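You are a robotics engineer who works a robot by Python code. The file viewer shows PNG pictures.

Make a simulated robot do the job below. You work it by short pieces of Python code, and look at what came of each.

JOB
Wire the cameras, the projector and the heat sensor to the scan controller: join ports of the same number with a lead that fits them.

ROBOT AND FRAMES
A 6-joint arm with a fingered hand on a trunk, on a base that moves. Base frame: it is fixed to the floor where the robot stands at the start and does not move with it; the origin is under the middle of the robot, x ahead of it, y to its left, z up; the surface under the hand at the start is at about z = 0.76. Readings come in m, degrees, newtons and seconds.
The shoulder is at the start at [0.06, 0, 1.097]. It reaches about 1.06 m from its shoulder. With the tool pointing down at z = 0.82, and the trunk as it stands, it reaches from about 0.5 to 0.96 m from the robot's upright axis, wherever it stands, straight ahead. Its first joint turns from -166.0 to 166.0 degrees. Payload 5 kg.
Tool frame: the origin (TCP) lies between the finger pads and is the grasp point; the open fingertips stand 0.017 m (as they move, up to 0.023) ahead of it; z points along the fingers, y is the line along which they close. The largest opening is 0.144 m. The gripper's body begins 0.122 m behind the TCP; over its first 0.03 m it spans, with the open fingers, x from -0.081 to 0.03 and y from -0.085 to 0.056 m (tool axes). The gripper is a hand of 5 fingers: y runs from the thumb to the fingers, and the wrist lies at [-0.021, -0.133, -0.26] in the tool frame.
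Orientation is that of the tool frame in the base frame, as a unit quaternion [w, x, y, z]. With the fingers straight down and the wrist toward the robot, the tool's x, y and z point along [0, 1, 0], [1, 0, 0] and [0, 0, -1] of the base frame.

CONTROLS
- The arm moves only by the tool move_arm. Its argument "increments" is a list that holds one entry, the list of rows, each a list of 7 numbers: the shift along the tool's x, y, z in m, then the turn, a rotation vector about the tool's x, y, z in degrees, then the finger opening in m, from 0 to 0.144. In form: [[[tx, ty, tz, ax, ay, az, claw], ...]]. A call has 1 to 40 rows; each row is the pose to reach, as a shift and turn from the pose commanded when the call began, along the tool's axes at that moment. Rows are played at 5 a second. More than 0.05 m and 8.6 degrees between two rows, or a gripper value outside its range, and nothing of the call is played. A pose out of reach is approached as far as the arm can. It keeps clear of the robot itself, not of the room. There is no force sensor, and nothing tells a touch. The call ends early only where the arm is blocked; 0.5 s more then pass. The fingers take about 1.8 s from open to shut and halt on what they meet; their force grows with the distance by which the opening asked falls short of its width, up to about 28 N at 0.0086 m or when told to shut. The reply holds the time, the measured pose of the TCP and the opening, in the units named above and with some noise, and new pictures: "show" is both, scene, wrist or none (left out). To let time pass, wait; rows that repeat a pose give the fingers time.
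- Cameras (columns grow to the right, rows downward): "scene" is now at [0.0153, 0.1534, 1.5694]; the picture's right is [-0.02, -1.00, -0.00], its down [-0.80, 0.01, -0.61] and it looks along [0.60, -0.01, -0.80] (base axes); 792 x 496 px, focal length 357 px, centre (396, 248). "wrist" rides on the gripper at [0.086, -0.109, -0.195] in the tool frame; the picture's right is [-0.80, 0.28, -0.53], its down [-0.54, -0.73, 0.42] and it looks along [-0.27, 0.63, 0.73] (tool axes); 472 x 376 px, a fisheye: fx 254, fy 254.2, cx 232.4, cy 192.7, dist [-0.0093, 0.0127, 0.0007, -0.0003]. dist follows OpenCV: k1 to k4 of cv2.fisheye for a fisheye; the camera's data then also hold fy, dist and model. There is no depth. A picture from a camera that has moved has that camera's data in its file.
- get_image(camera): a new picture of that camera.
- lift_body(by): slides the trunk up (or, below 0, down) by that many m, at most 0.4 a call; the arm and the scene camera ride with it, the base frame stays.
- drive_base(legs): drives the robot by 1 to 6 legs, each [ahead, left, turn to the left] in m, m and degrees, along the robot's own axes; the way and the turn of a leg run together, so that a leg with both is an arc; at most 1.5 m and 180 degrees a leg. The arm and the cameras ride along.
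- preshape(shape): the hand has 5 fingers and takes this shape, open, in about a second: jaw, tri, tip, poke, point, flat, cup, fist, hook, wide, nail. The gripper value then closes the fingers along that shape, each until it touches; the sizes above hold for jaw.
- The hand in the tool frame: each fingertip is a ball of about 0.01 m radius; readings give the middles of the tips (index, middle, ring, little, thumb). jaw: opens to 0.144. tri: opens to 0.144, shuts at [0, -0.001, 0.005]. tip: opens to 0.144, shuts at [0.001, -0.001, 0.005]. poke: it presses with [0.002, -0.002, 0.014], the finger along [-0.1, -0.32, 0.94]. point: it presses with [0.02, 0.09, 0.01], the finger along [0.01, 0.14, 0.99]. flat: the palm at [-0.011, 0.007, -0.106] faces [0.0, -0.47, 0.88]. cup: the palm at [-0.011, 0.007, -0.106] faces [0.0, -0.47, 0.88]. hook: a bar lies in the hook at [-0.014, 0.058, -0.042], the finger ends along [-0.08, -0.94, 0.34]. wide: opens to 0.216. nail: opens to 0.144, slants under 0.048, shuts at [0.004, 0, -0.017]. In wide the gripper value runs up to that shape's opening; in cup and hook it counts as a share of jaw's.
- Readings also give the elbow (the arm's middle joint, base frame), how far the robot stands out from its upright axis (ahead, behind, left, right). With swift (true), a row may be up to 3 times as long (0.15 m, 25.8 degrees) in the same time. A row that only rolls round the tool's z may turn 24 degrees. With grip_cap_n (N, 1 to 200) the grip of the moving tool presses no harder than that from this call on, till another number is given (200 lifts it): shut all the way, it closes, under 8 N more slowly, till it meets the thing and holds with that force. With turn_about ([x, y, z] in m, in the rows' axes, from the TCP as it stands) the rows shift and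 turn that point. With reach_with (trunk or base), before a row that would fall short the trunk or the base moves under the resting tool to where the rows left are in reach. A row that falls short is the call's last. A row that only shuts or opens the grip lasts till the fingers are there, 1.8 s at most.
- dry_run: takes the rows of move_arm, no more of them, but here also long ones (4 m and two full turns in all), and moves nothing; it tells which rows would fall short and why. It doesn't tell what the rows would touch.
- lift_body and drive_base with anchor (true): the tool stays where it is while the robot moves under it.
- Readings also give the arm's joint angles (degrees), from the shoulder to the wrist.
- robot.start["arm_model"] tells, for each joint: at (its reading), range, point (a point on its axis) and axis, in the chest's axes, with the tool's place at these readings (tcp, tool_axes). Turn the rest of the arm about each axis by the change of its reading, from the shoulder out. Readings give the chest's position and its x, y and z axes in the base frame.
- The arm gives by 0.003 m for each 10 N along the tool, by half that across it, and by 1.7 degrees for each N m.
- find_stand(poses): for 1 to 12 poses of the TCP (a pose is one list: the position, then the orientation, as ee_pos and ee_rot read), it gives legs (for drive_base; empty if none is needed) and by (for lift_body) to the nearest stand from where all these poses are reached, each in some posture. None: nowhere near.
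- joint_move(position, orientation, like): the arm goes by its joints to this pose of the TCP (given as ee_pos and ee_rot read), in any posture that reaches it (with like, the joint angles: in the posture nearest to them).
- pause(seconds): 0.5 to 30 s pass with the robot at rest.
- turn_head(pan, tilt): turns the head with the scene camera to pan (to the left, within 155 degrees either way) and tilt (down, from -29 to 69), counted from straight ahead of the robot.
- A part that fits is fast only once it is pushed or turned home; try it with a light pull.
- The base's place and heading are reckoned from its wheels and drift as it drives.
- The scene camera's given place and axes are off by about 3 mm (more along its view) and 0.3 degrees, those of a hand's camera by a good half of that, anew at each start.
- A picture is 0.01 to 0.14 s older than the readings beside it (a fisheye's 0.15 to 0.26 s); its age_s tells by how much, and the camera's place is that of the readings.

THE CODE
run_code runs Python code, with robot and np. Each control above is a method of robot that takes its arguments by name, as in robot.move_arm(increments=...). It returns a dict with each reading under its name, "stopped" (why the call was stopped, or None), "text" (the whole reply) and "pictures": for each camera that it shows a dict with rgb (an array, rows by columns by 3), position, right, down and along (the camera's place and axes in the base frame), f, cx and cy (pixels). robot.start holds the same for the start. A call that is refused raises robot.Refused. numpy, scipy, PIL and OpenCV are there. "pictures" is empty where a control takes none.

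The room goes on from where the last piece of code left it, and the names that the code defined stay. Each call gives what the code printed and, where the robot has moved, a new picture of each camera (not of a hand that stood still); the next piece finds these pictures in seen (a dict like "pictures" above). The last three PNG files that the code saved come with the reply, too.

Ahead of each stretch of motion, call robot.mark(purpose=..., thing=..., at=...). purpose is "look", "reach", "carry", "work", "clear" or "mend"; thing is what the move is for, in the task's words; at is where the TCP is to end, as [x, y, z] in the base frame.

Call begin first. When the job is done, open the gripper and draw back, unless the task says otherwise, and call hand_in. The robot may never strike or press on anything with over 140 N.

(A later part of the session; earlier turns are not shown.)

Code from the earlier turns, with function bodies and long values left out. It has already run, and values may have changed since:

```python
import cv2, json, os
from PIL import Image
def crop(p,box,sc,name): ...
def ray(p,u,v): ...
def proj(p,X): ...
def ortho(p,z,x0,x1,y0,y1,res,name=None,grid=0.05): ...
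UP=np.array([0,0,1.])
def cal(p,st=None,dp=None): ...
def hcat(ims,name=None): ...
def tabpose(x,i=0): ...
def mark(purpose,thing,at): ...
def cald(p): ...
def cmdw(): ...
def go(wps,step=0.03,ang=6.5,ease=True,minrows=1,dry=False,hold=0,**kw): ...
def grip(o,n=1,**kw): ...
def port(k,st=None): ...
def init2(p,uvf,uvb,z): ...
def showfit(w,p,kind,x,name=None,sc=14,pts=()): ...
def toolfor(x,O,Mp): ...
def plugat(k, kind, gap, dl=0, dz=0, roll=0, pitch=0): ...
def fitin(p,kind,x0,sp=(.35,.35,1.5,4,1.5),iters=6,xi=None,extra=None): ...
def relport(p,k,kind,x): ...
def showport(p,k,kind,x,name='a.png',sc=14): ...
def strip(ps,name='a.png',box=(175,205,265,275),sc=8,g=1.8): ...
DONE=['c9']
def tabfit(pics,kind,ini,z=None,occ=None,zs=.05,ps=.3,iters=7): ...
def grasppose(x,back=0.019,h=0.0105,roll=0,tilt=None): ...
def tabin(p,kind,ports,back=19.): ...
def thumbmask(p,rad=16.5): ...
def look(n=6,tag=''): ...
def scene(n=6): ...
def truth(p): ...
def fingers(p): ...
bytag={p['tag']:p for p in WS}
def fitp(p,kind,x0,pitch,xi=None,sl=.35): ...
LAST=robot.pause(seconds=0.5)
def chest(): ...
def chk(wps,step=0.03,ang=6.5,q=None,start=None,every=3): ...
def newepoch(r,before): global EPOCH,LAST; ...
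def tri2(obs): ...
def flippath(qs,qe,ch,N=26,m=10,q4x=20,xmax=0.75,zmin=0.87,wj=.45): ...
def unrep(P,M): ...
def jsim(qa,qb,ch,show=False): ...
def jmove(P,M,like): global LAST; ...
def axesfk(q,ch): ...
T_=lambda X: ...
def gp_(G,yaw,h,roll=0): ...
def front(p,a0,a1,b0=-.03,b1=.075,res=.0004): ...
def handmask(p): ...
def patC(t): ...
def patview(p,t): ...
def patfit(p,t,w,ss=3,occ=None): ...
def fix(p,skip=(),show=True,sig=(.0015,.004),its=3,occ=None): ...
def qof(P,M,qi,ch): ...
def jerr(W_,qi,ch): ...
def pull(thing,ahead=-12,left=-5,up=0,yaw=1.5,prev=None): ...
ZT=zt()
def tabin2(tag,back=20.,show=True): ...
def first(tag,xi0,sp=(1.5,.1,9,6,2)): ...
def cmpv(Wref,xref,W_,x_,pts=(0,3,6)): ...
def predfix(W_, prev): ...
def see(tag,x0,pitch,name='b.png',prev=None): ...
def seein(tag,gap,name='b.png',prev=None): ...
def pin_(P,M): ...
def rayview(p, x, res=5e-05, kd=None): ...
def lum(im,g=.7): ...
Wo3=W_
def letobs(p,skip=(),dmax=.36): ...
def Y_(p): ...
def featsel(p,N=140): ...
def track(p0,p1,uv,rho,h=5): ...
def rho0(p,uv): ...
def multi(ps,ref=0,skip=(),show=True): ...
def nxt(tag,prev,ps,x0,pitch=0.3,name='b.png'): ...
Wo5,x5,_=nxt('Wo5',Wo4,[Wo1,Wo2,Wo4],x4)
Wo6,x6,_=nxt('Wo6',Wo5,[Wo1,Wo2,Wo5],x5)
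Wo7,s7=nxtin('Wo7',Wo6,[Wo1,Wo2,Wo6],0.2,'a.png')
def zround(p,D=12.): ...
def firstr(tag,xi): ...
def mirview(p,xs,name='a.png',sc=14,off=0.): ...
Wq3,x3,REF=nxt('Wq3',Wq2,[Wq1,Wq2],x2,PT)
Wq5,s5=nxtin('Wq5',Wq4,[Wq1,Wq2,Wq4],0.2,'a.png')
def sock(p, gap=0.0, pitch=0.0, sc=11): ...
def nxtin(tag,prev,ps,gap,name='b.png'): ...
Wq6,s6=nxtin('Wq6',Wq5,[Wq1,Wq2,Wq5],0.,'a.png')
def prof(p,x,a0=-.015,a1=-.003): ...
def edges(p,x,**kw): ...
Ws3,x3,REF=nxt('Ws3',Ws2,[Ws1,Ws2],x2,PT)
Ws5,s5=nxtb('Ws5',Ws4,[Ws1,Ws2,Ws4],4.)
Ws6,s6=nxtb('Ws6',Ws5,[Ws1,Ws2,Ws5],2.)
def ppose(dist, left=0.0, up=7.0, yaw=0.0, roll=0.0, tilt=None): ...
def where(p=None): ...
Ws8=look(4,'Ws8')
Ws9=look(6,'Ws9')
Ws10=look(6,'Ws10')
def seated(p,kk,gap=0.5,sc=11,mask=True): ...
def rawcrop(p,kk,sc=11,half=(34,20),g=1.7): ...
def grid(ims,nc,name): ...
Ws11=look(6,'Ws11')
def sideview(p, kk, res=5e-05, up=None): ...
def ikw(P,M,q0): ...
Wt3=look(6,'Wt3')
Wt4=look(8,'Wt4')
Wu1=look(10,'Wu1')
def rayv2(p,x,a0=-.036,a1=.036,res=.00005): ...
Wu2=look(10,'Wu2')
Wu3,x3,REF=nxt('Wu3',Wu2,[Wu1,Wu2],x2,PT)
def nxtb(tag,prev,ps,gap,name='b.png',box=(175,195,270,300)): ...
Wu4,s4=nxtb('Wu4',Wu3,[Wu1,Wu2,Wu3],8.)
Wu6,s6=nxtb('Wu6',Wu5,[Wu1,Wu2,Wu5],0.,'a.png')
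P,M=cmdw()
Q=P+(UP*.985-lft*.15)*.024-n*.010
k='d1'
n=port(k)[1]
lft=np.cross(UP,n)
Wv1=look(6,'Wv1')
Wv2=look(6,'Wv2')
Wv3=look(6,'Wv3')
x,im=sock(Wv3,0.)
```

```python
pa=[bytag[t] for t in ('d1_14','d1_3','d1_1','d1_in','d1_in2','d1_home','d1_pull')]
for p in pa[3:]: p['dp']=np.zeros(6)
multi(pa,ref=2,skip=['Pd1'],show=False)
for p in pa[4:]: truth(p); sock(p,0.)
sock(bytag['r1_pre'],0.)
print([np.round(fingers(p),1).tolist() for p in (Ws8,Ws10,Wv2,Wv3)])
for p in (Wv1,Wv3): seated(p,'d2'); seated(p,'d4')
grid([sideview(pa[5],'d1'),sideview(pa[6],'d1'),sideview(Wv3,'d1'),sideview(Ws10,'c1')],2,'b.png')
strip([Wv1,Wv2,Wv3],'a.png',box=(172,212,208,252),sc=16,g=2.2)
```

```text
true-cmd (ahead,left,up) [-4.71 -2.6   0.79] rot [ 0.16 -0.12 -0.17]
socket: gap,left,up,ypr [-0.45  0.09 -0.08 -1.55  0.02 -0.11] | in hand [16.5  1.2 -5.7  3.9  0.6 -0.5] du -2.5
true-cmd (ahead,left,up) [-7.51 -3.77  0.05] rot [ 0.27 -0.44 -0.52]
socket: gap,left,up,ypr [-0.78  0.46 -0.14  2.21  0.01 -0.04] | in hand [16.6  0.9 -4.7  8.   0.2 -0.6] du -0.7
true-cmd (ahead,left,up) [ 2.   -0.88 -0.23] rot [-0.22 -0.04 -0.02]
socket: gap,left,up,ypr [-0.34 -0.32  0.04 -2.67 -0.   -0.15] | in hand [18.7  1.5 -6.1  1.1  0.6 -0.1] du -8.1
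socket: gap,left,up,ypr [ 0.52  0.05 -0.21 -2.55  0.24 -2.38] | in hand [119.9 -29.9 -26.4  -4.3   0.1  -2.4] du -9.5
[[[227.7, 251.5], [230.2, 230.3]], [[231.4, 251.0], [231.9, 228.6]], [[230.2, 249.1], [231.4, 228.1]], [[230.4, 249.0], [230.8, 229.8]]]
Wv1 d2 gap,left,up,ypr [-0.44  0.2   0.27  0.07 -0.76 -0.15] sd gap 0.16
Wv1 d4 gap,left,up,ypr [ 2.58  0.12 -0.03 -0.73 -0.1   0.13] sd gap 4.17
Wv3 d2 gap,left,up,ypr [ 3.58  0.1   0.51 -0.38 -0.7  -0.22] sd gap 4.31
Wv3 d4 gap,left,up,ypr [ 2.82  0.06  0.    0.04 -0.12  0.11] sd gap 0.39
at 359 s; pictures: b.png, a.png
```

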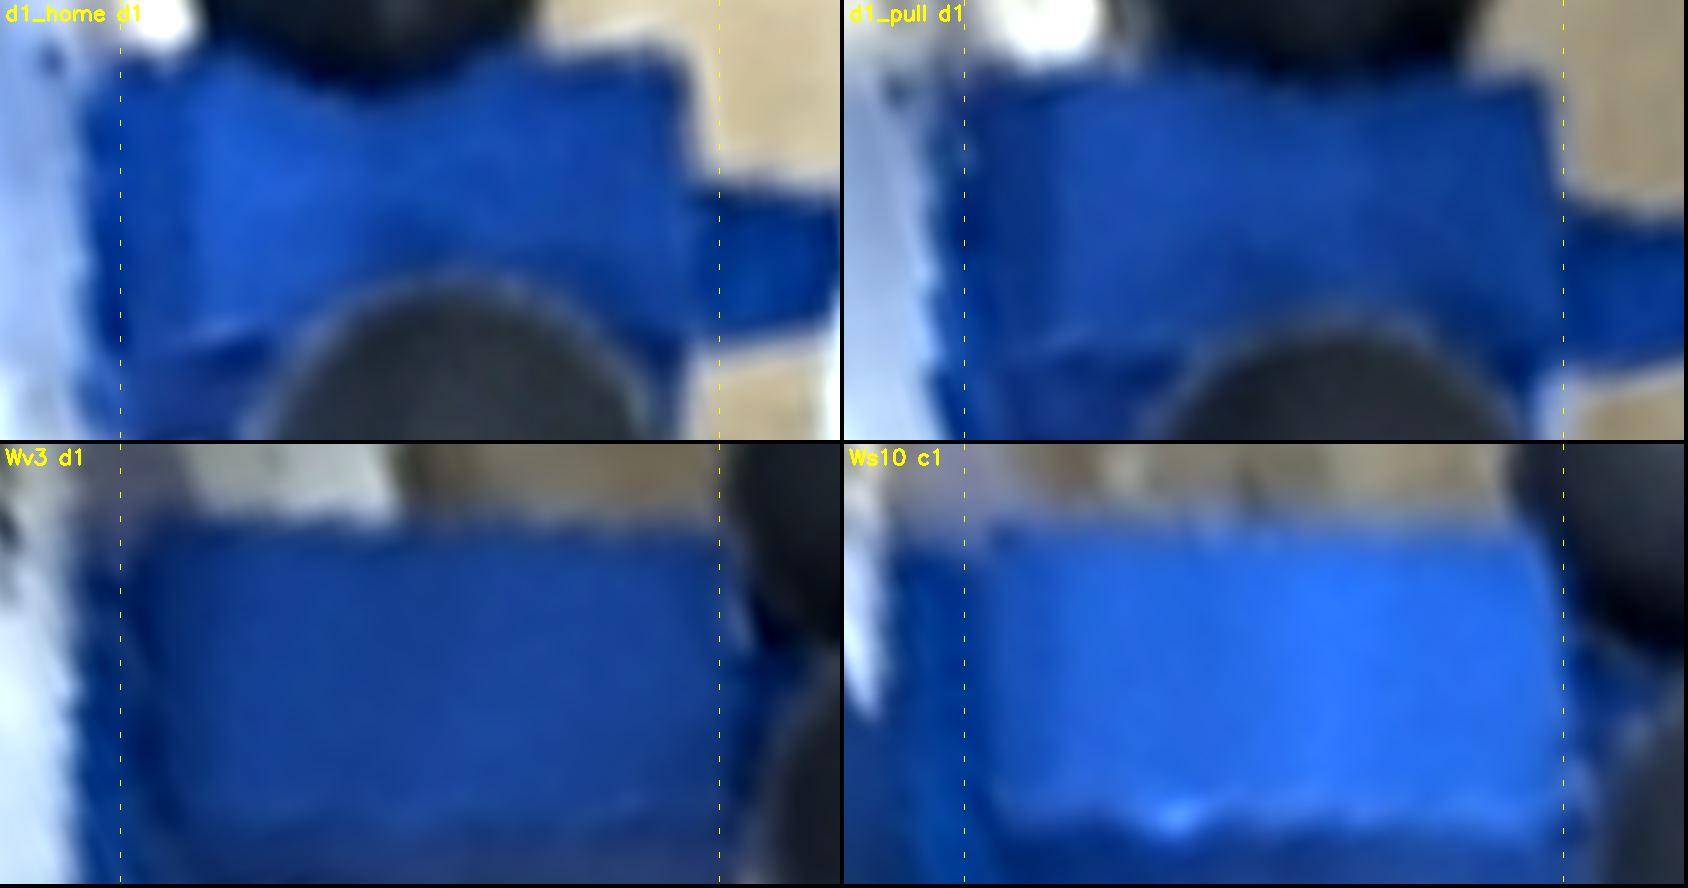

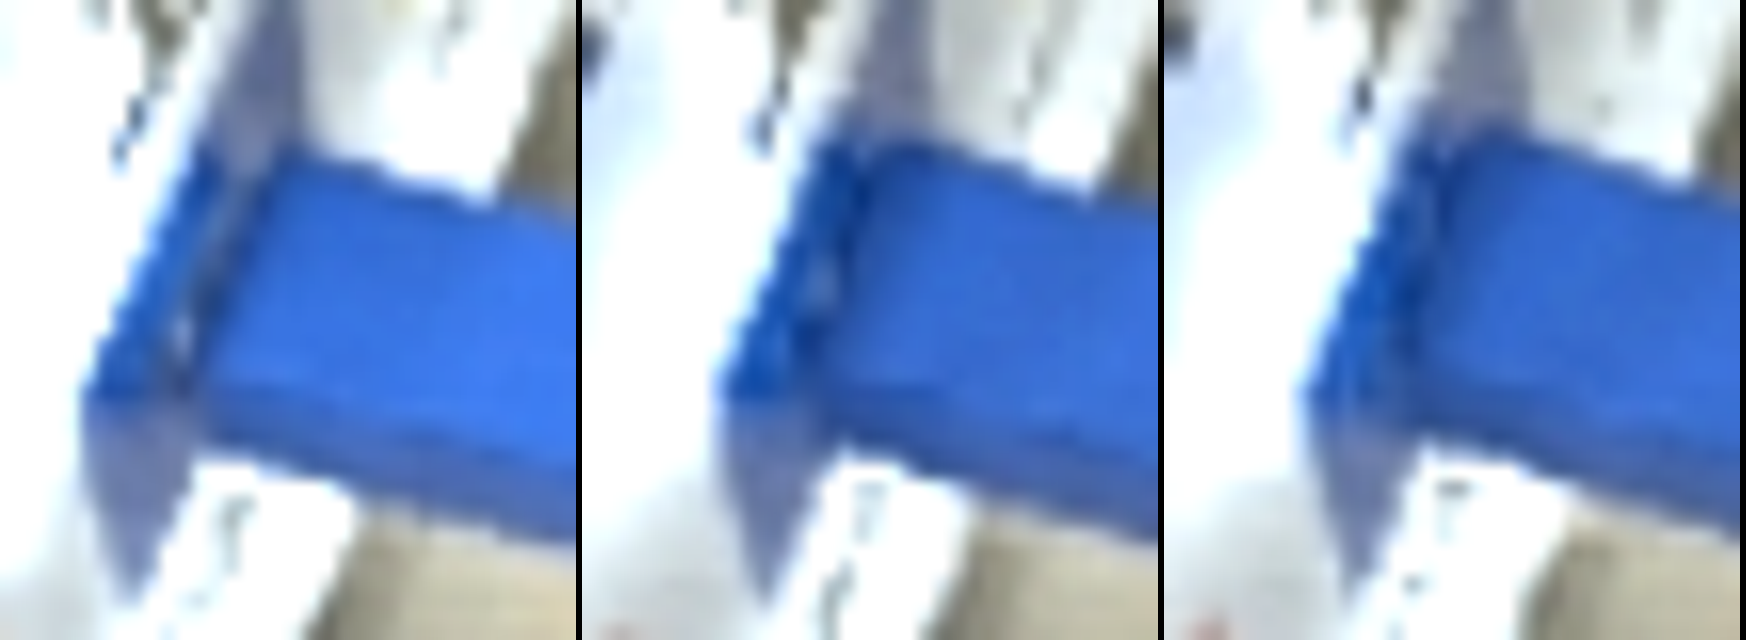

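```python
for a,b in ((bytag['d1_1'],bytag['d1_in2']),(bytag['d1_1'],bytag['d1_home']),(Wo3,Wo5),(Wo3,Wo6),(Wo3,Wo7),(Wq3,Wq5),(Wq3,Wq6),(Ws3,Ws5),(Ws3,Ws6),(Ws8,Ws9),(Ws8,Ws10),(Wu3,Wu4),(Wu3,Wu6),(Ws8,Wv2),(Ws8,Wv3)):
    fa,fb=np.array(fingers(a)),np.array(fingers(b)); print(b['tag'],'thumb,index du',(fb-fa)[:,0].round(1),'dv',(fb-fa)[:,1].round(1),end=' '); truth(b)
print(LAST['text'])
crop(Wv3,(170,255,250,320),14,'a.png'); crop(Wv1,(165,255,245,320),14,'b.png')
```

```text
d1_in2 thumb,index du [ 3.4 -1.7] dv [-0.8 -2.3] true-cmd (ahead,left,up) [-4.71 -2.6   0.79] rot [ 0.16 -0.12 -0.17]
d1_home thumb,index du [ 3.2 -3.7] dv [-1.8 -2.3] true-cmd (ahead,left,up) [-7.51 -3.77  0.05] rot [ 0.27 -0.44 -0.52]
Wo5 thumb,index du [1.2 0.3] dv [0.4 0.3] true-cmd (ahead,left,up) [-3.61  1.   -0.71] rot [0.02 0.04 0.04]
Wo6 thumb,index du [ 2.1 -1.2] dv [ 0.4 -0.6] true-cmd (ahead,left,up) [-5.4   0.16 -0.95] rot [-0.14  0.26 -0.17]
Wo7 thumb,index du [1.4 0.5] dv [ 0.1 -1.7] true-cmd (ahead,left,up) [-6.06 -1.42 -1.21] rot [-0.07  0.35  0.01]
Wq5 thumb,index du [ 1.9 -0. ] dv [-0.1  0.2] true-cmd (ahead,left,up) [-3.4  -2.4  -0.32] rot [-0.11 -0.14 -0.3 ]
Wq6 thumb,index du [2.3 0.2] dv [ 0.  -0.4] true-cmd (ahead,left,up) [-5.41 -2.48 -0.46] rot [ 0.24 -0.11 -0.56]
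Ws5 thumb,index du [1.9 0.6] dv [-0.7 -1.1] true-cmd (ahead,left,up) [-2.98 -0.32  1.63] rot [ 0.44  0.01 -0.06]
Ws6 thumb,index du [2.1 0.6] dv [-1.  -1.3] true-cmd (ahead,left,up) [-7.18 -1.83  2.56] rot [ 0.46 -0.24 -0.31]
Ws9 thumb,index du [3.5 1.6] dv [-0.1 -1. ] true-cmd (ahead,left,up) [-5.59 -1.83 -0.14] rot [-0.14  0.05 -0.19]
Ws10 thumb,index du [3.7 1.7] dv [-0.5 -1.7] true-cmd (ahead,left,up) [-7.66 -3.08 -0.44] rot [-0.05  0.05 -0.4 ]
Wu4 thumb,index du [1.6 0. ] dv [ 0.5 -0.2] true-cmd (ahead,left,up) [-3.15 -0.15 -0.4 ] rot [ 0.19 -0.05 -0.18]
Wu6 thumb,index du [3.1 1.3] dv [ 0.6 -0.1] true-cmd (ahead,left,up) [-6.22 -0.97 -0.89] rot [ 0.27  0.16 -0.04]
Wv2 thumb,index du [2.5 1.1] dv [-2.4 -2.3] true-cmd (ahead,left,up) [-9.59 -1.04  0.04] rot [ 0.06  0.16 -0.44]
Wv3 thumb,index du [2.7 0.5] dv [-2.5 -0.5] true-cmd (ahead,left,up) [-10.82  -1.33   1.34] rot [ 0.11  0.12 -0.39]
t: 358.8
ee_pos: [0.839, 0.3705, 0.8076]
ee_rot: [0.0, 0.96, -0.104, 0.26]
opening: 0.0001
shape: nail
fingertips: [[0.0054, 0.0104, -0.0148], [-0.0115, -0.0041, -0.0839], [-0.0361, -0.0074, -0.092], [-0.0522, -0.0067, -0.1004], [0.0024, -0.0111, -0.018]]
joint angles: [-14.1, 22.0, 0.0, 97.5, -70.5, 73.7, 130.7]
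elbow: [0.3508, 0.4292, 1.1988]
joints allow a turn about the tool's z of: [110.0, -90.0]
trunk travel left (down, up): [-0.291, 0.299]
robot x, y, heading: [0.1281, 0.3914, -0.1]
stands out: [0.723, 0.319, 0.319, 0.319]
chest position: [0.1277, 0.3898, 0.8837]
chest axes: [[1.0, -0.0041, 0.0009], [0.0041, 1.0, -0.0009], [-0.0009, 0.0009, 1.0]]
head pan, tilt: [-0.9, 52.7]
at 359 s; pictures: a.png, b.png
```

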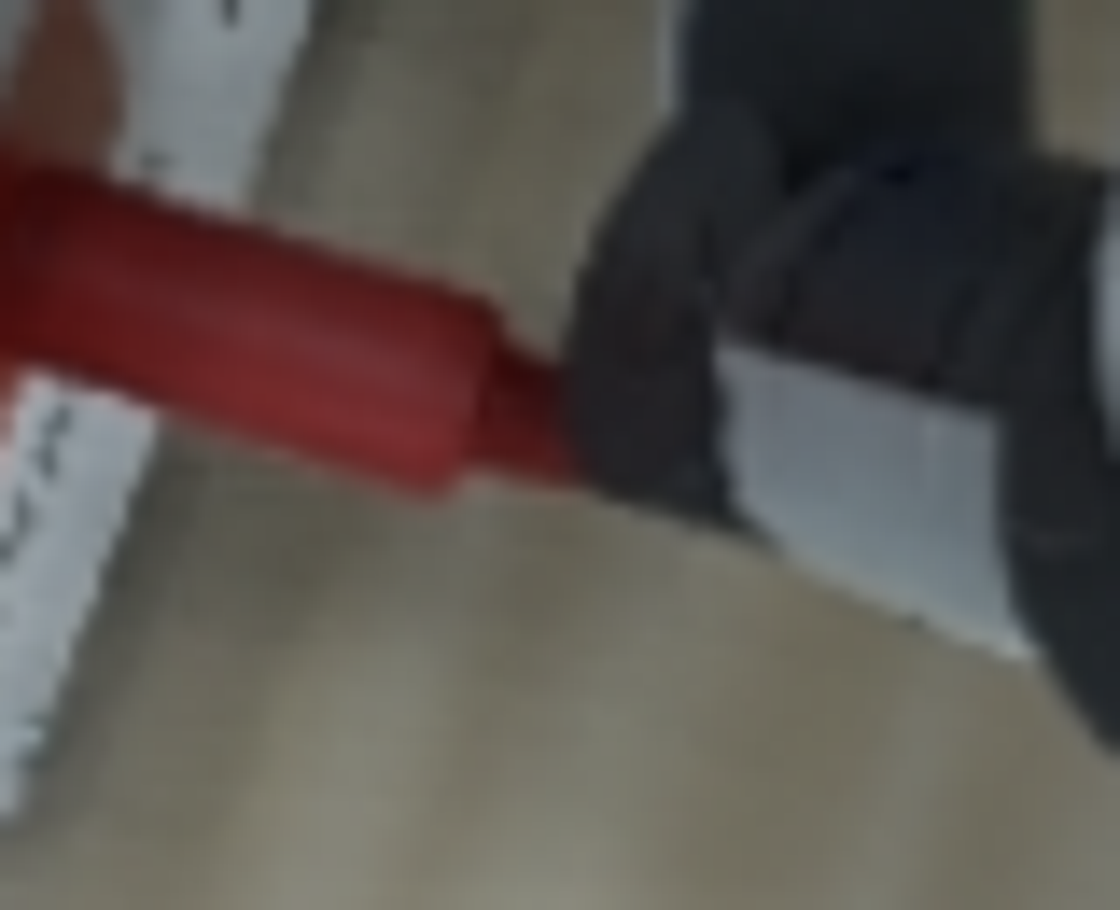

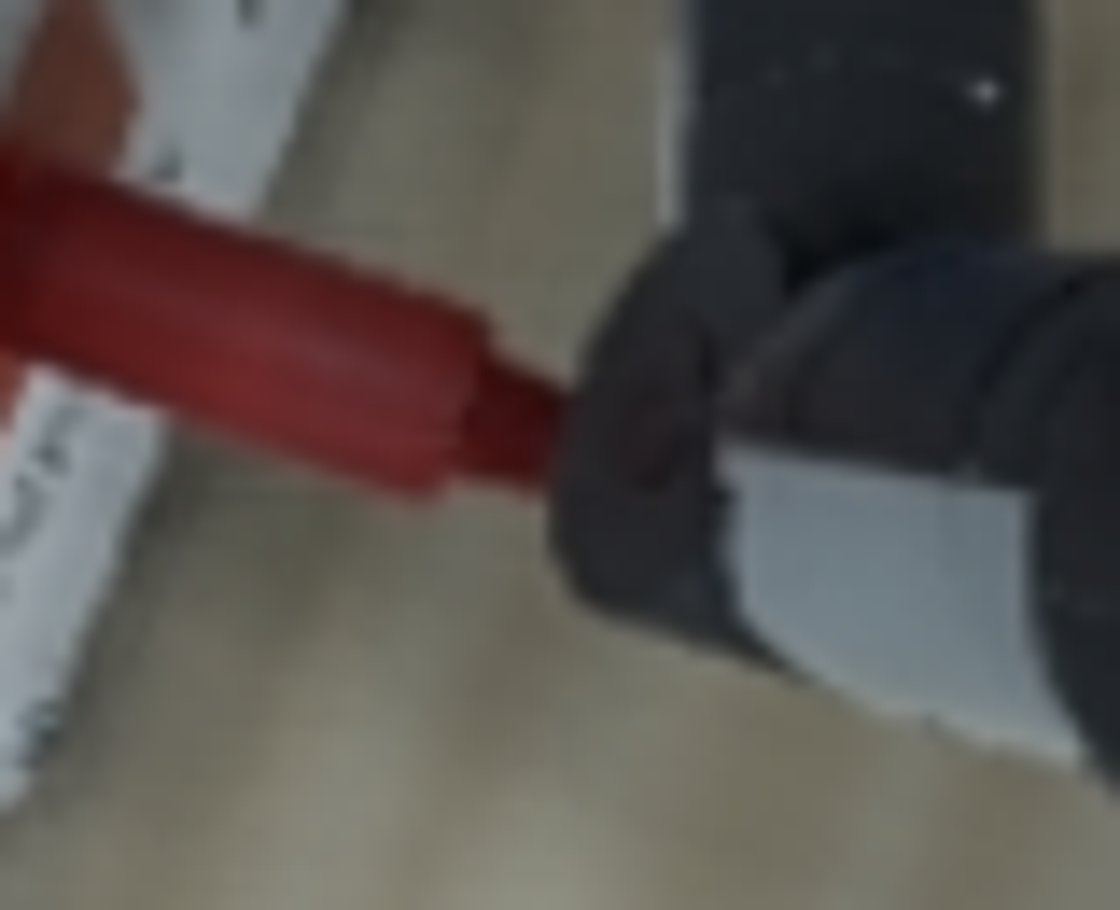

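```python
go([(*ppose(37,1.0,7.5,-0.6,2),0.),(*ppose(32,3.0,8.0,-1.2,1.5),0.)],step=0.003,hold=1,grip_cap_n=15)
Wv4=look(6,'Wv4'); Wv4['dp']=np.zeros(6); multi([Wv1,Wv2,Wv4],ref=1,skip=['P'+k],show=False); truth(Wv4); where(Wv4)
x,im=sock(Wv4,0.); hcat([np.array(strip([Wv3,Wv4],None,box=(175,212,250,262),sc=8,g=2.)),im],'b.png')
```

```text
t 360.5 stopped None pos [0.8384, 0.3716, 0.8089] open 0.0001 tips [0.0054, 0.0104, -0.0148] [0.0016, -0.0102, -0.0177] q [-14.7, 22.7, 0.0, 96.6, -71.8, 75.8, 130.4] trunk [-0.291, 0.299]
  meas-cmd mm [-8.7 -0.6 -0.3] deg [ 0.29  0.29 -0.76]
true-cmd (ahead,left,up) [-9.08 -2.11 -0.31] rot [ 0.3   0.22 -0.74]
pinch [-41.08   0.89   7.69] ypr [-1.94 -0.23  1.8 ]
socket: gap,left,up,ypr [-0.48  0.08 -0.12 -2.45  0.03 -3.5 ] | in hand [41.6  0.7 -7.9 -0.5  0.3 -5.3] du -0.0
at 361 s; pictures: scene, wrist, b.png
```

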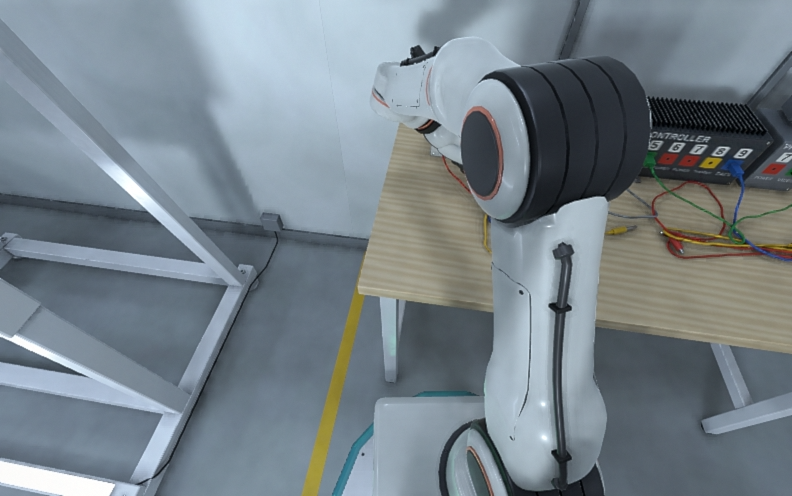

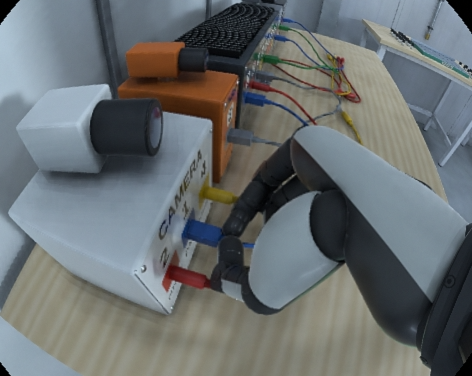

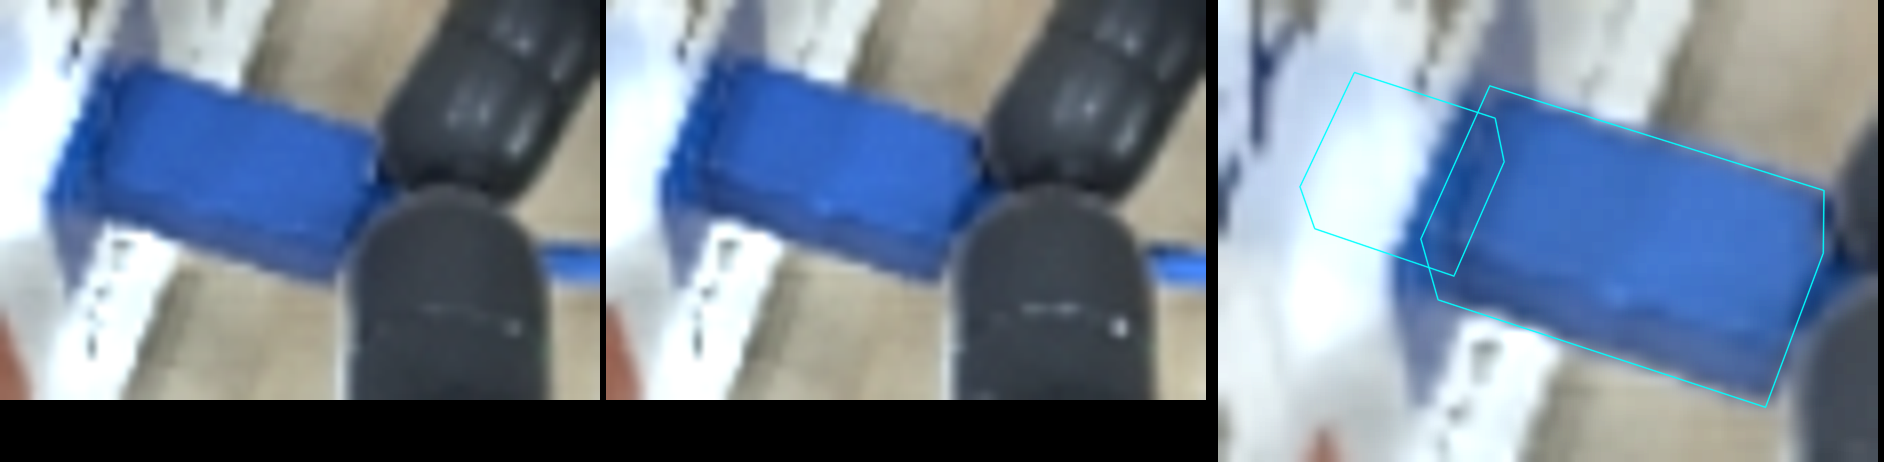

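```python
go([(*ppose(44,0.3,7.0,0,2.5),0.0)],step=0.006,grip_cap_n=3)
Wv5=look(4,'Wv5')
grip(0.012,grip_cap_n=200)
Wv6=look(8,'Wv6'); Wv6['dp']=np.zeros(6); multi([Wv1,Wv2,Wv6],ref=0,skip=['P'+k],show=False); truth(Wv6); where(Wv6)
x,im=sock(Wv6,0.); x,im=sock(Wv6,1.5); sock(Wv1,2.)
grid([sideview(Wv1,'d1'),sideview(Wv6,'d1'),sideview(pa[6],'d1'),sideview(Ws11,'c1')],2,'b.png')
```

```text
t 362.0 stopped None pos [0.835, 0.3726, 0.8088] open 0.0001 tips [0.0054, 0.0104, -0.0148] [0.003, -0.0116, -0.0162] q [-14.3, 21.1, 0.0, 98.7, -71.1, 73.2, 130.4] trunk [-0.291, 0.299]
  meas-cmd mm [0.1 0.6 0.6] deg [-0.11  0.21 -0.25]
t 363.3 stopped None pos [0.8354, 0.3725, 0.8081] open 0.0129 tips [0.0041, 0.0164, -0.0157] [0.003, -0.0187, -0.0183] q [-14.4, 21.0, 0.0, 98.8, -71.2, 73.2, 130.5] trunk [-0.291, 0.299]
  meas-cmd mm [ 0.5  0.5 -0.1] deg [-0.25  0.22 -0.17]
true-cmd (ahead,left,up) [-0.01  0.49  0.21] rot [-0.2   0.27 -0.16]
pinch [-44.01   0.79   7.21] ypr [-0.16 -0.27  2.3 ]
socket: gap,left,up,ypr [ 0.47  0.11 -0.14 -1.92  0.02 -2.59] | in hand [43.6  0.5 -7.4 -1.7  0.4 -4.9] du -6.9
socket: gap,left,up,ypr [ 0.47  0.11 -0.14 -1.92  0.02 -2.59] | in hand [43.6  0.5 -7.4 -1.7  0.4 -4.9] du -6.9
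socket: gap,left,up,ypr [ 1.97 -0.04 -0.03  2.37 -0.01 -2.05] | in hand [ 43.1  -0.6 -11.    2.4   0.1  -5. ] du -8.2
at 363 s; pictures: scene, wrist, b.png
```

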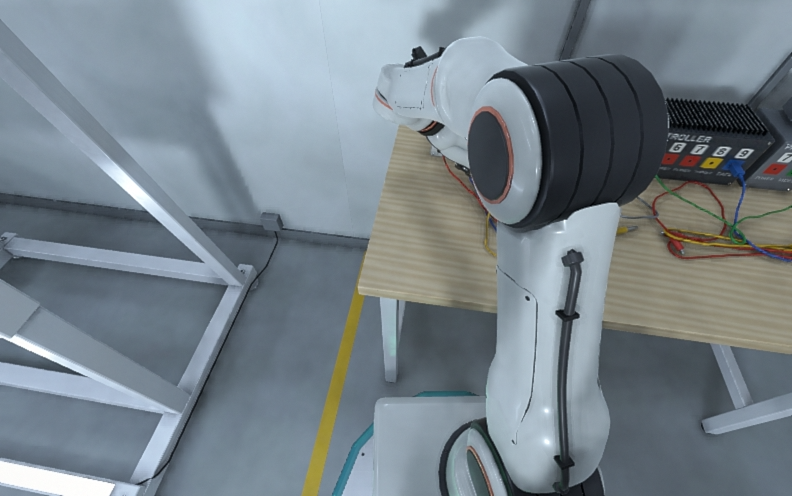

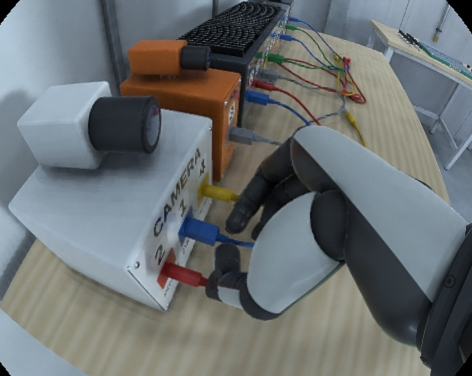

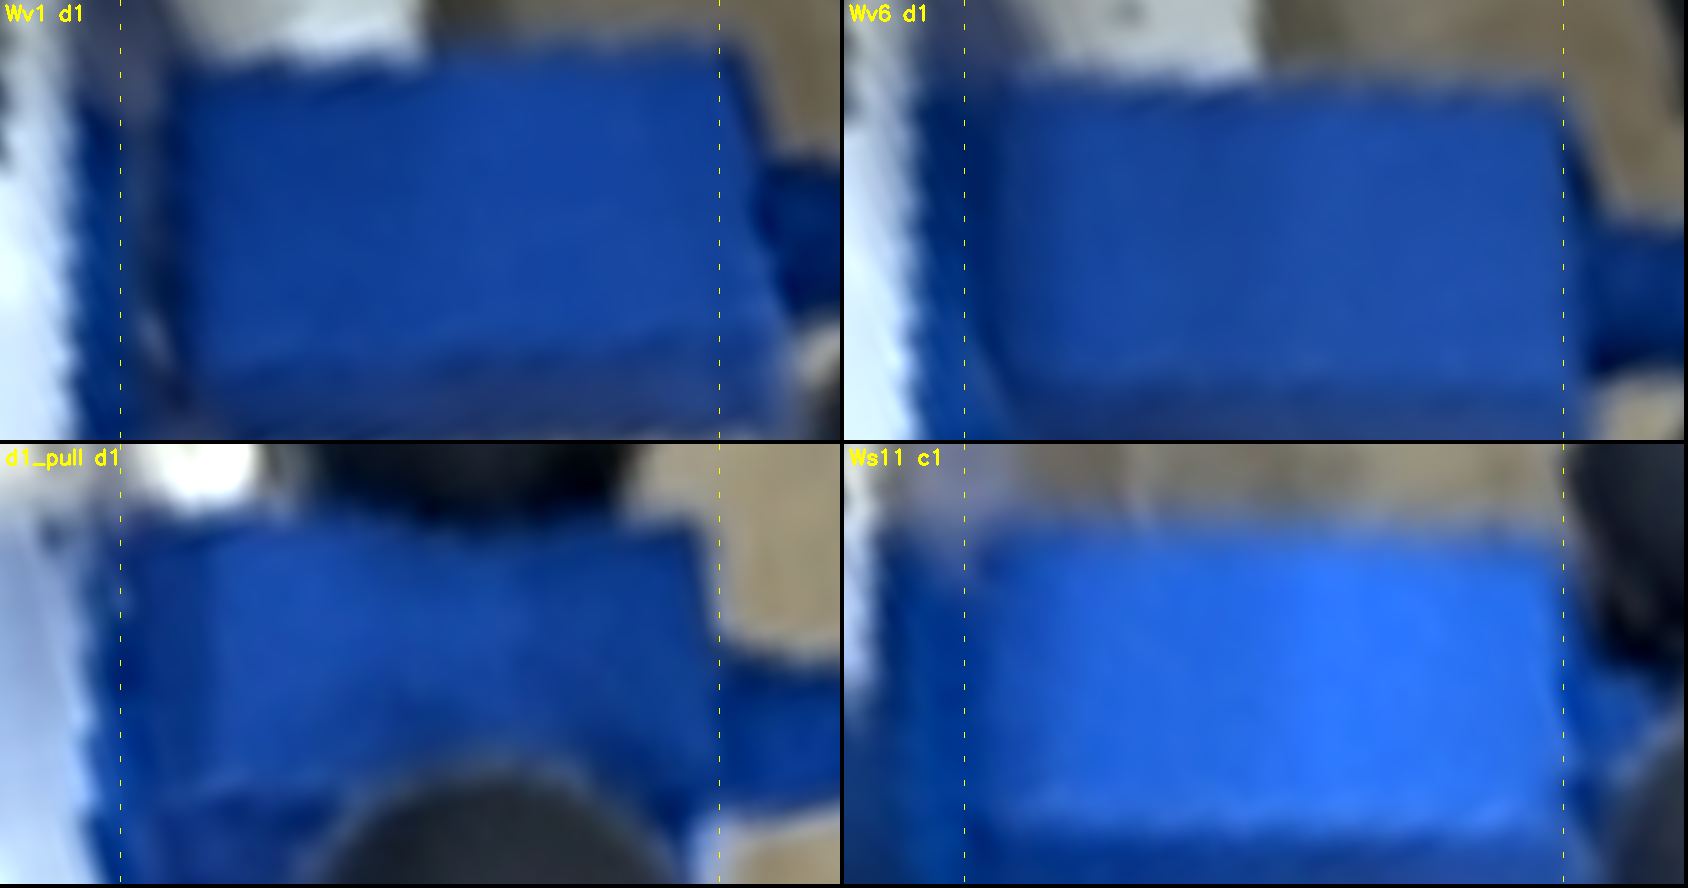

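```python
S=scene(6); s=cal(S); w=cald(Wv6)
a=ortho(s,ZT+.005,0.48,0.76,-0.08,0.20,.0004); b=ortho(cald(Wu2),ZT+.005,0.48,0.76,-0.08,0.20,.0004); hcat([a,b],'a.png')
```

```text
at 363 s; pictures: a.png
```

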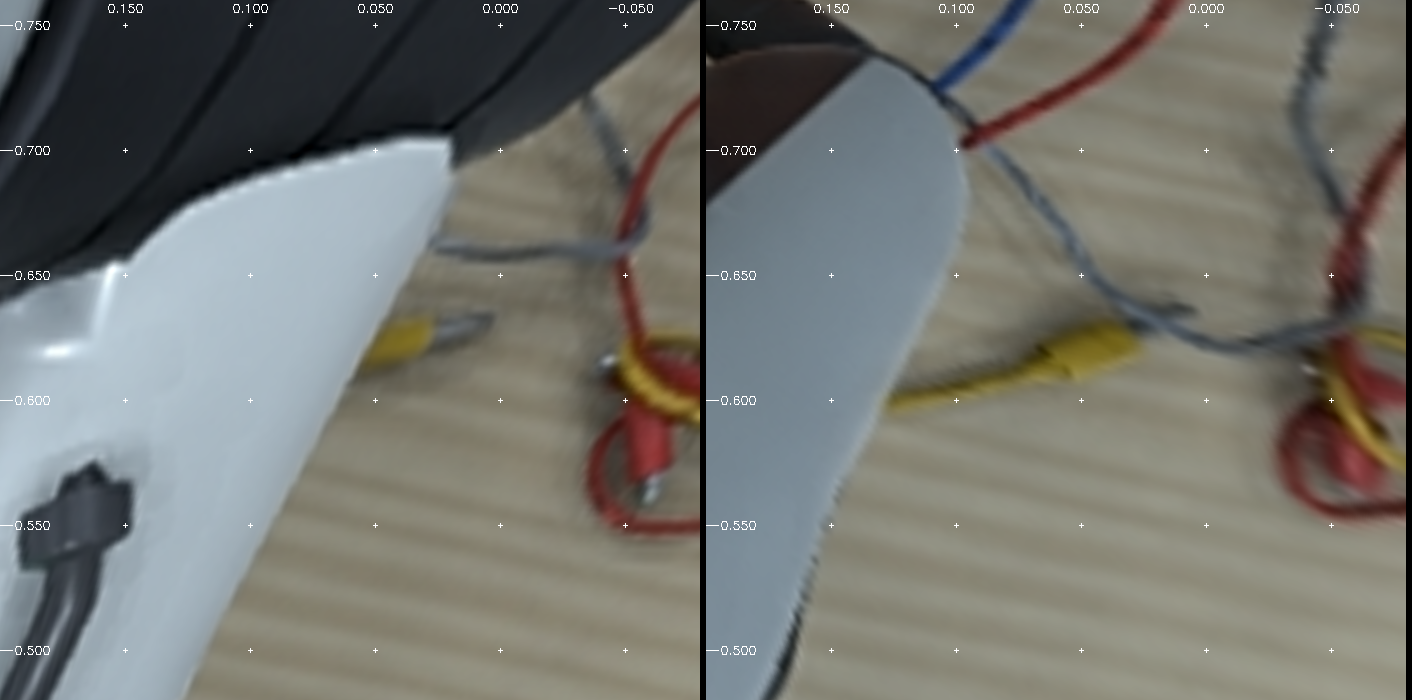

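```python
P,M=cmdw(); Q=P+UP*.026-n*.008
wB=gp_([0.765,0.33],-18,0.105,roll=3); wC=gp_([0.65,0.18],-52,0.09,roll=3); wD=gp_([0.610,0.080],-72,0.046,roll=3)
wps=[(Q,M,0.014,0.013),(*wB,0.016),(*wC,0.017),(*wD,0.017)]
q=chk(wps,step=0.03,every=5)
mark('reach','yellow plug (4), other end',gp_([0.620,0.049],-73,0.0105)[0])
go(wps,step=0.03)
k='c4'; kind='yellow'; n=port(k)[1]; lft=np.cross(UP,n)
Ww1=look(6,'Ww1'); Ww1['dp']=np.zeros(6); fix(Ww1,dmax=.45); dT=truth(Ww1); crop(Ww1,(90,180,290,350),7,'a.png')
```

```text
0 [0.831 0.366 0.815] [-14.  20.   0.  99. -71.  73. 130.] 
5 [0.753 0.311 0.847] [-12.  11.   0. 107. -71.  82. 132.] 
10 [0.665 0.197 0.836] [ -1.   9.   0. 111. -71.  92. 139.] 
15 [0.614 0.082 0.792] [ 14.  18.   0. 106. -69.  95. 146.] 
16 [0.611 0.075 0.788] [ 14.  19.   0. 105. -69.  95. 146.] 
rows 17 max joint step 3.7
t 367.3 stopped None pos [0.6162, 0.0828, 0.7902] open 0.0158 tips [0.0037, 0.0181, -0.0159] [0.0031, -0.0195, -0.0186] q [14.2, 18.5, 0.0, 105.4, -69.2, 95.0, 146.3] trunk [-0.291, 0.299]
  meas-cmd mm [1.5 1.  2. ] deg [ 0.09 -0.04 -0.04]
fix: too few
true-cmd (ahead,left,up) [0.32 0.54 1.9 ] rot [ 0.16 -0.13  0.03]
at 367 s; pictures: scene, wrist, a.png
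```

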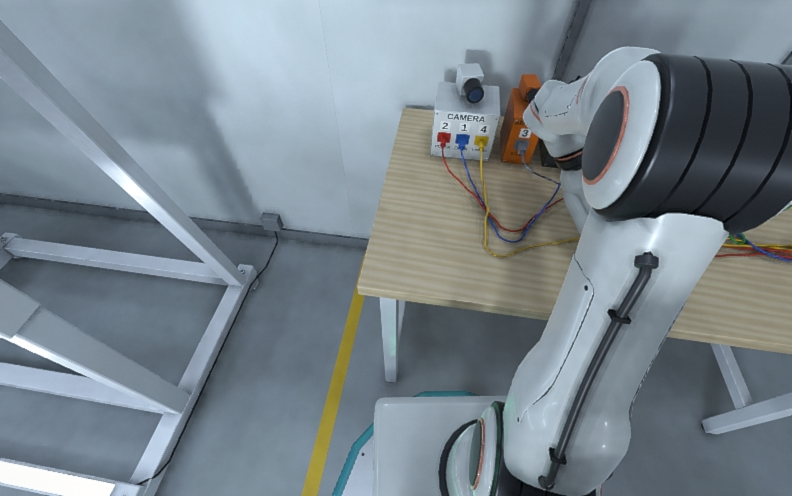

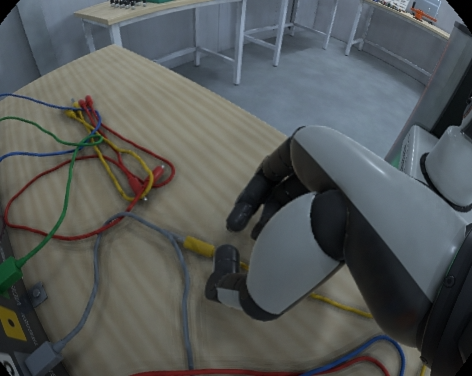

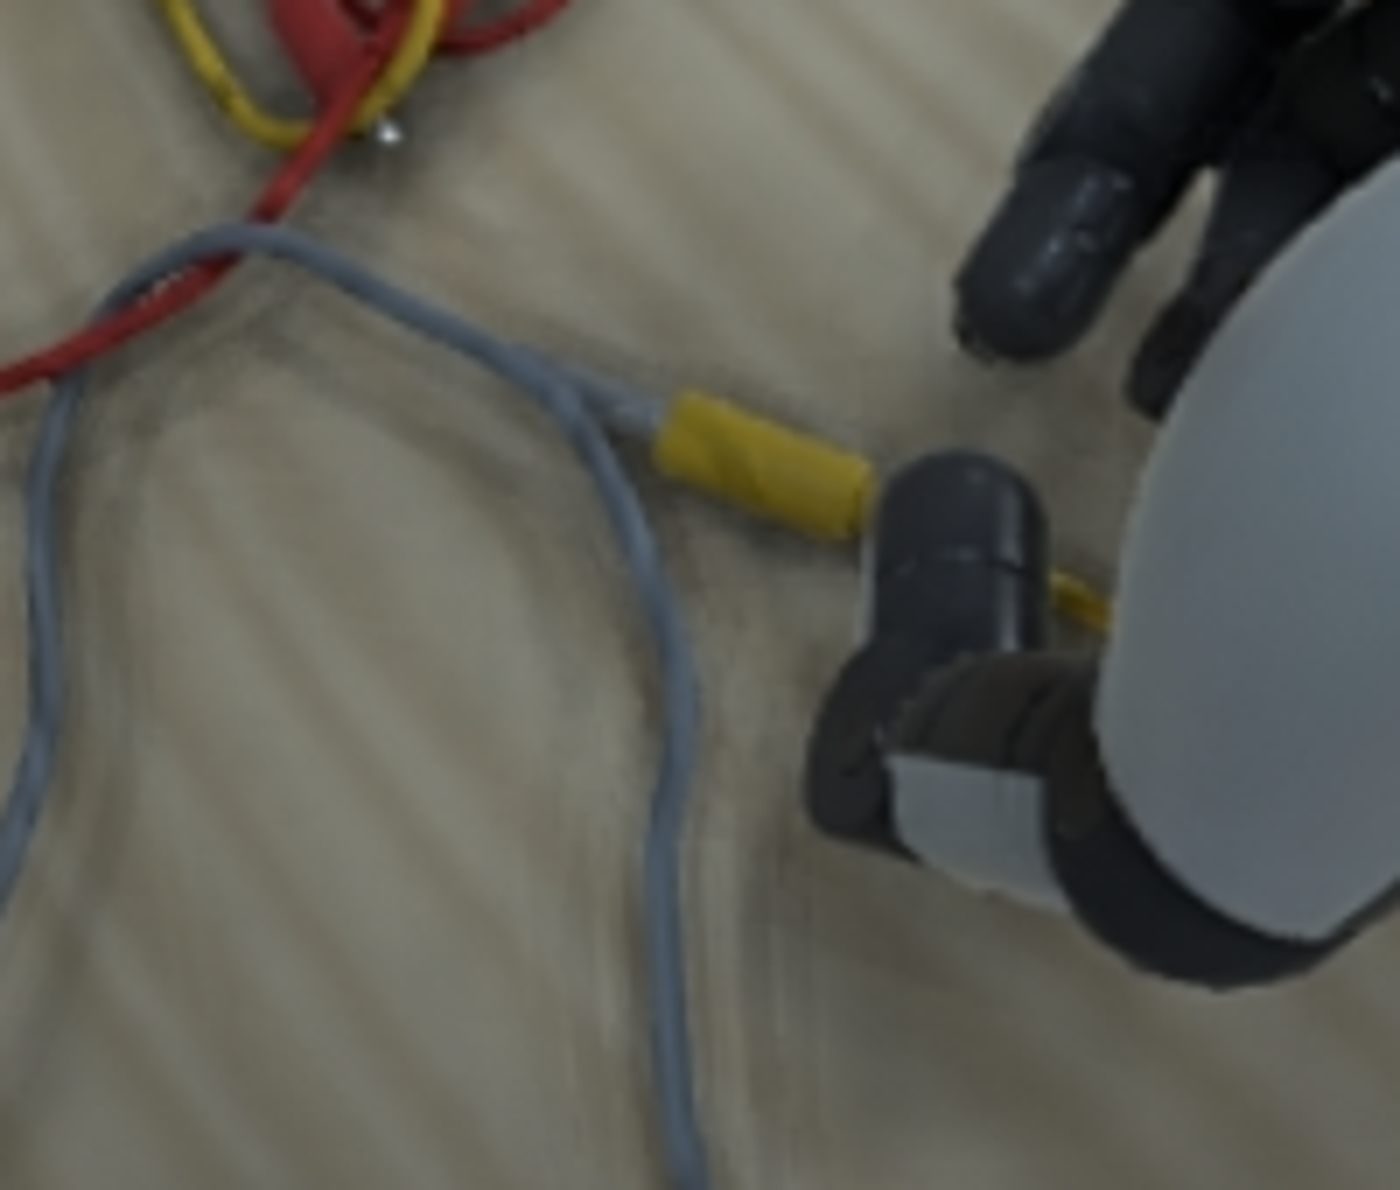

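```python
w=cald(Ww1)
iy,L_=init2(w,(90+672/7,180+428/7),(90+855/7,180+500/7),ZT+.006); print(L_)
gm=np.zeros((376,472),np.uint8); gpts=np.array([(250,235),(400,300),(520,362),(590,440),(640,550),(680,680),(668,830),(665,1000),(690,1180)])/7+[90,180]-.43
cv2.polylines(gm,[np.round(gpts).astype(np.int32)],False,1,7)
xy=tabfit([w],'yellow',iy,occ=[thumbmask(Ww1)|(gm>0)]); O,Mp=tabpose(xy); G=O-Mp[:,0]*.022; print(G)
def curve(pts,m=20): pts=np.array(pts,float); return np.vstack([np.linspace(a,b,m) for a,b in zip(pts[:-1],pts[1:])])
def tric(wa,pts,wb,cb,zmax=.83):
    out=[]
    for uv in pts:
        d=ray(wa,*uv); ts=np.arange(.08,1.3,.0005); X=wa['position']+d/np.linalg.norm(d)*ts[:,None]; X=X[(X[:,2]>ZT)&(X[:,2]<zmax)]; q_=proj(wb,X); e=np.linalg.norm(q_[:,None]-cb[None],axis=-1).min(1); i=e.argmin(); out.append(np.r_[X[i],e[i]])
    return np.array(out)
g3=curve(np.array([(0,748),(150,670),(300,585),(450,530),(520,470),(590,400),(635,320),(648,220),(648,130)])/7+[100,120]-.43)
for X in tric(w,gpts,cald(Wt3),g3): print(X.round(3),((X[:3]-G)@Mp*1e3).round(0))
```

```text
0.029737878765705737
yellow table pose [624.67  34.71 765.92 -76.68  -0.  ] sd [0.06 0.07 0.05 0.22 0.3 ] rms 0.48
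[0.61960691 0.05611901 0.7659229 ]
[ 0.645 -0.036  0.778  0.096] [95.  4. 12.]
[ 0.639 -0.004  0.783  0.043] [63.  5. 17.]
[0.637 0.019 0.788 0.139] [40.  8. 22.]
[0.639 0.035 0.786 0.092] [26. 14. 20.]
[0.647 0.05  0.783 0.327] [13. 25. 17.]
[0.658 0.065 0.782 0.253] [ 0. 39. 16.]
[0.674 0.076 0.781 0.4  ] [-7. 58. 15.]
[0.692 0.089 0.779 0.626] [-16.  78.  13.]
[0.708 0.106 0.781 0.425] [-28.  98.  15.]
at 367 s; pictures: none, as the robot has not moved
```

```python
off=-np.r_[dT[:2]*.7,0]+Mp[:,1]*.0007
wA=grasppose(xy,back=0.030,h=0.026,roll=4); P1,M1=grasppose(xy,back=0.0235,h=0.0103,roll=4)
go([(wA[0]+off,wA[1],0.018),(P1+off,M1,0.018,0.007)],step=0.016)
grip(0.0,grip_cap_n=13)
Ww2=look(10,'Ww2'); Ww2['dp']=np.zeros(6); truth(Ww2); xi0=tabin(Ww2,kind,[],23.); print([c.round(2) for c in fingers(Ww2)]); showfit(cald(Ww2),Ww2,kind,xi0,'b.png',sc=14)
```

```text
t 369.0 stopped None pos [0.6242, 0.0599, 0.7548] open 0.0178 tips [0.0043, 0.0183, -0.0172] [0.0032, -0.0203, -0.018] q [16.8, 25.1, 0.0, 100.7, -67.5, 93.7, 149.6] trunk [-0.291, 0.299]
  meas-cmd mm [0.  0.8 2.3] deg [ 0.14  0.3  -0.08]
t 370.3 stopped None pos [0.6243, 0.0587, 0.7545] open 0.008 tips [0.0058, 0.0125, -0.0169] [0.0034, -0.0138, -0.0175] q [16.9, 25.1, 0.0, 100.8, -67.5, 93.5, 149.6] trunk [-0.291, 0.299]
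  meas-cmd mm [ 0.1 -0.4  2. ] deg [0.12 0.32 0.01]
true-cmd (ahead,left,up) [ 0.32 -0.83  2.65] rot [ 0.21  0.19 -0.03]
yellow table pose [625.3   33.97 765.92 -76.53  -0.  ] sd [0.04 0.05 0.05 0.19 0.29] rms 0.53
in hand (table) [23.25 -0.41 -6.84  0.21  0.26 -3.91]
[array([228.71, 250.75]), array([234.37, 225.79])]
at 370 s; pictures: scene, wrist, b.png
```

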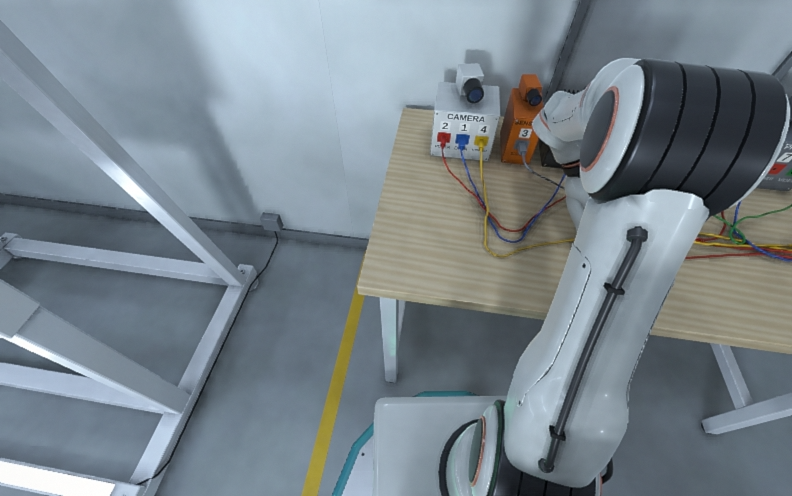

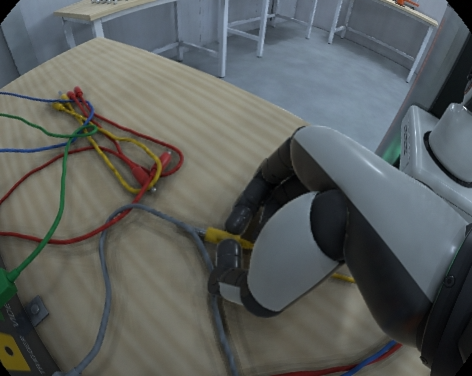

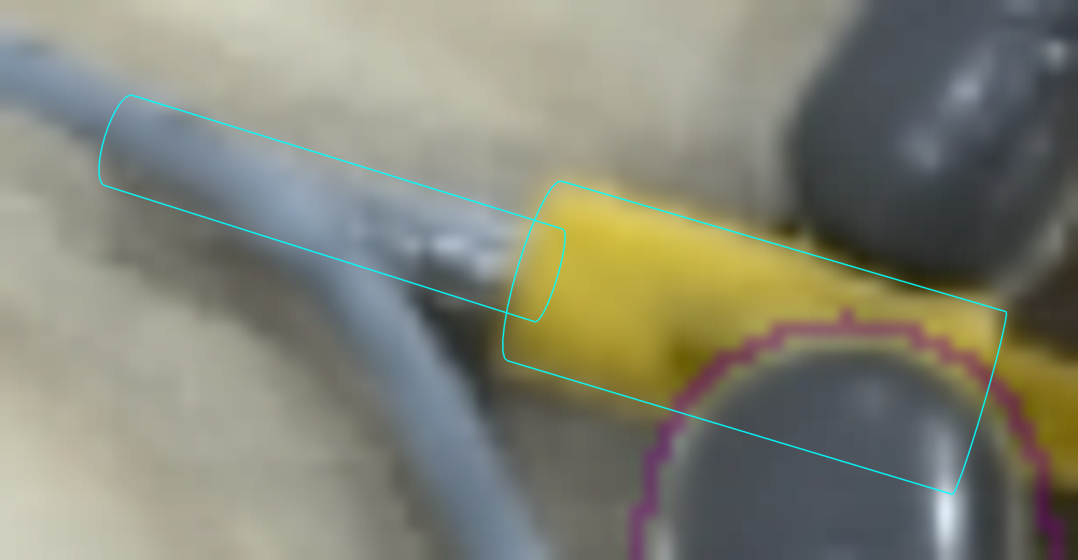

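```python
xi=xi0.copy(); xi[0]+=.7; xi[1]=.6; xi[2]=-8.4; xi[4]=2.; xi[3]=-1.; xi[5]=0
RL=3
Pt,Mt=toolfor(xi,*plugat(k,kind,0.012,roll=RL,dz=.001))
wA=gp_([0.606,0.062],-78,0.019,roll=4); wB=gp_([0.600,0.062],-72,0.048,roll=4); wC=gp_([0.645,0.035],-45,0.085,roll=3); wD=gp_([0.705,0.004],-17,0.084,roll=3)
wps=[(*wA,0.,0.009),(*wB,0.),(*wC,0.),(*wD,0.),(Pt,Mt,0.)]
q=chk(wps,step=0.022,every=4)
mark('carry','yellow plug to controller port 4',toolfor(xi,*plugat(k,kind,-0.012,roll=RL))[0])
go(wps,step=0.022)
Wx1=look(10,'Wx1'); Wx1['dp']=np.zeros(6); fix(Wx1); truth(Wx1); print([c.round(2) for c in fingers(Wx1)])
for yw in (-5,-2,2): x_=fitp(Wx1,kind,xi,2.,xi=xi+[0,0,0,yw,0,0],sl=3)
x1=fitp(Wx1,kind,xi,2.,xi=x_,sl=3); relport(Wx1,k,kind,x1); showport(Wx1,k,kind,x1,'b.png',sc=12); xf=fitin(Wx1,kind,x1,sp=(1.5,.1,9,30,2),iters=10)
Image.fromarray(np.vstack([rayv2(Wt4,xi0*0+[20.55,.96,-7.37,.7,-.15,4.25]),rayv2(Wu1,np.array([21.35,1.24,-8.31,-.35,2.8,0])),rayv2(Wx1,x1)])).save('a.png')
```

```text
0 [0.617 0.054 0.753] [ 17.  25.   0. 102. -67.  93. 151.] 
4 [0.606 0.055 0.802] [ 17.  14.   0. 109. -70.  89. 143.] 
8 [0.655 0.028 0.827] [ 20.  10.   0. 111. -71.  69. 131.] 
12 [0.708 0.003 0.826] [ 27.  10.   0. 111. -65.  44. 117.] 
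15 [ 0.745 -0.005  0.81 ] [ 29.  15.   0. 106. -58.  37. 107.] 
rows 16 max joint step 6.5
t 374.2 stopped None pos [0.7512, 0.0005, 0.8115] open 0.0052 tips [0.0054, 0.0132, -0.0159] [0.0034, -0.0138, -0.0175] q [28.9, 15.2, 0.0, 105.7, -58.4, 37.2, 106.6] trunk [-0.291, 0.299]
  meas-cmd mm [ 3.2 -1.   1.1] deg [ 0.05 -0.06 -0.13]
fix Wx1 16 dp [-0.43 -0.9   0.24] [-0.12  0.13 -0.2 ] pinch sd [0.04 0.03 0.08] px rms 0.02 []
true-cmd (ahead,left,up) [ 0.27 -0.33  1.12] rot [ 0.05  0.25 -0.08]
[array([228.18, 250.54]), array([232.93, 225.85])]
in hand [24.   -0.01 -8.4   0.26  2.   -0.01] rms 0.51 du -4.75
in hand [24.   -0.07 -8.4   0.68  2.   -0.02] rms 0.51 du -4.75
in hand [24.02 -0.16 -8.4   1.2   2.   -0.  ] rms 0.50 du -4.75
in hand [24.02 -0.16 -8.4   1.14  2.   -0.01] rms 0.50 du -4.75
tip: ahead -11.72 left 0.85 up 1.96  ypr [ 2.05 -0.14  3.12]
in hand [24.01 -0.16 -8.4   1.    1.73 -0.02] rms 0.5
at 374 s; pictures: scene, wrist, b.png, a.png
```

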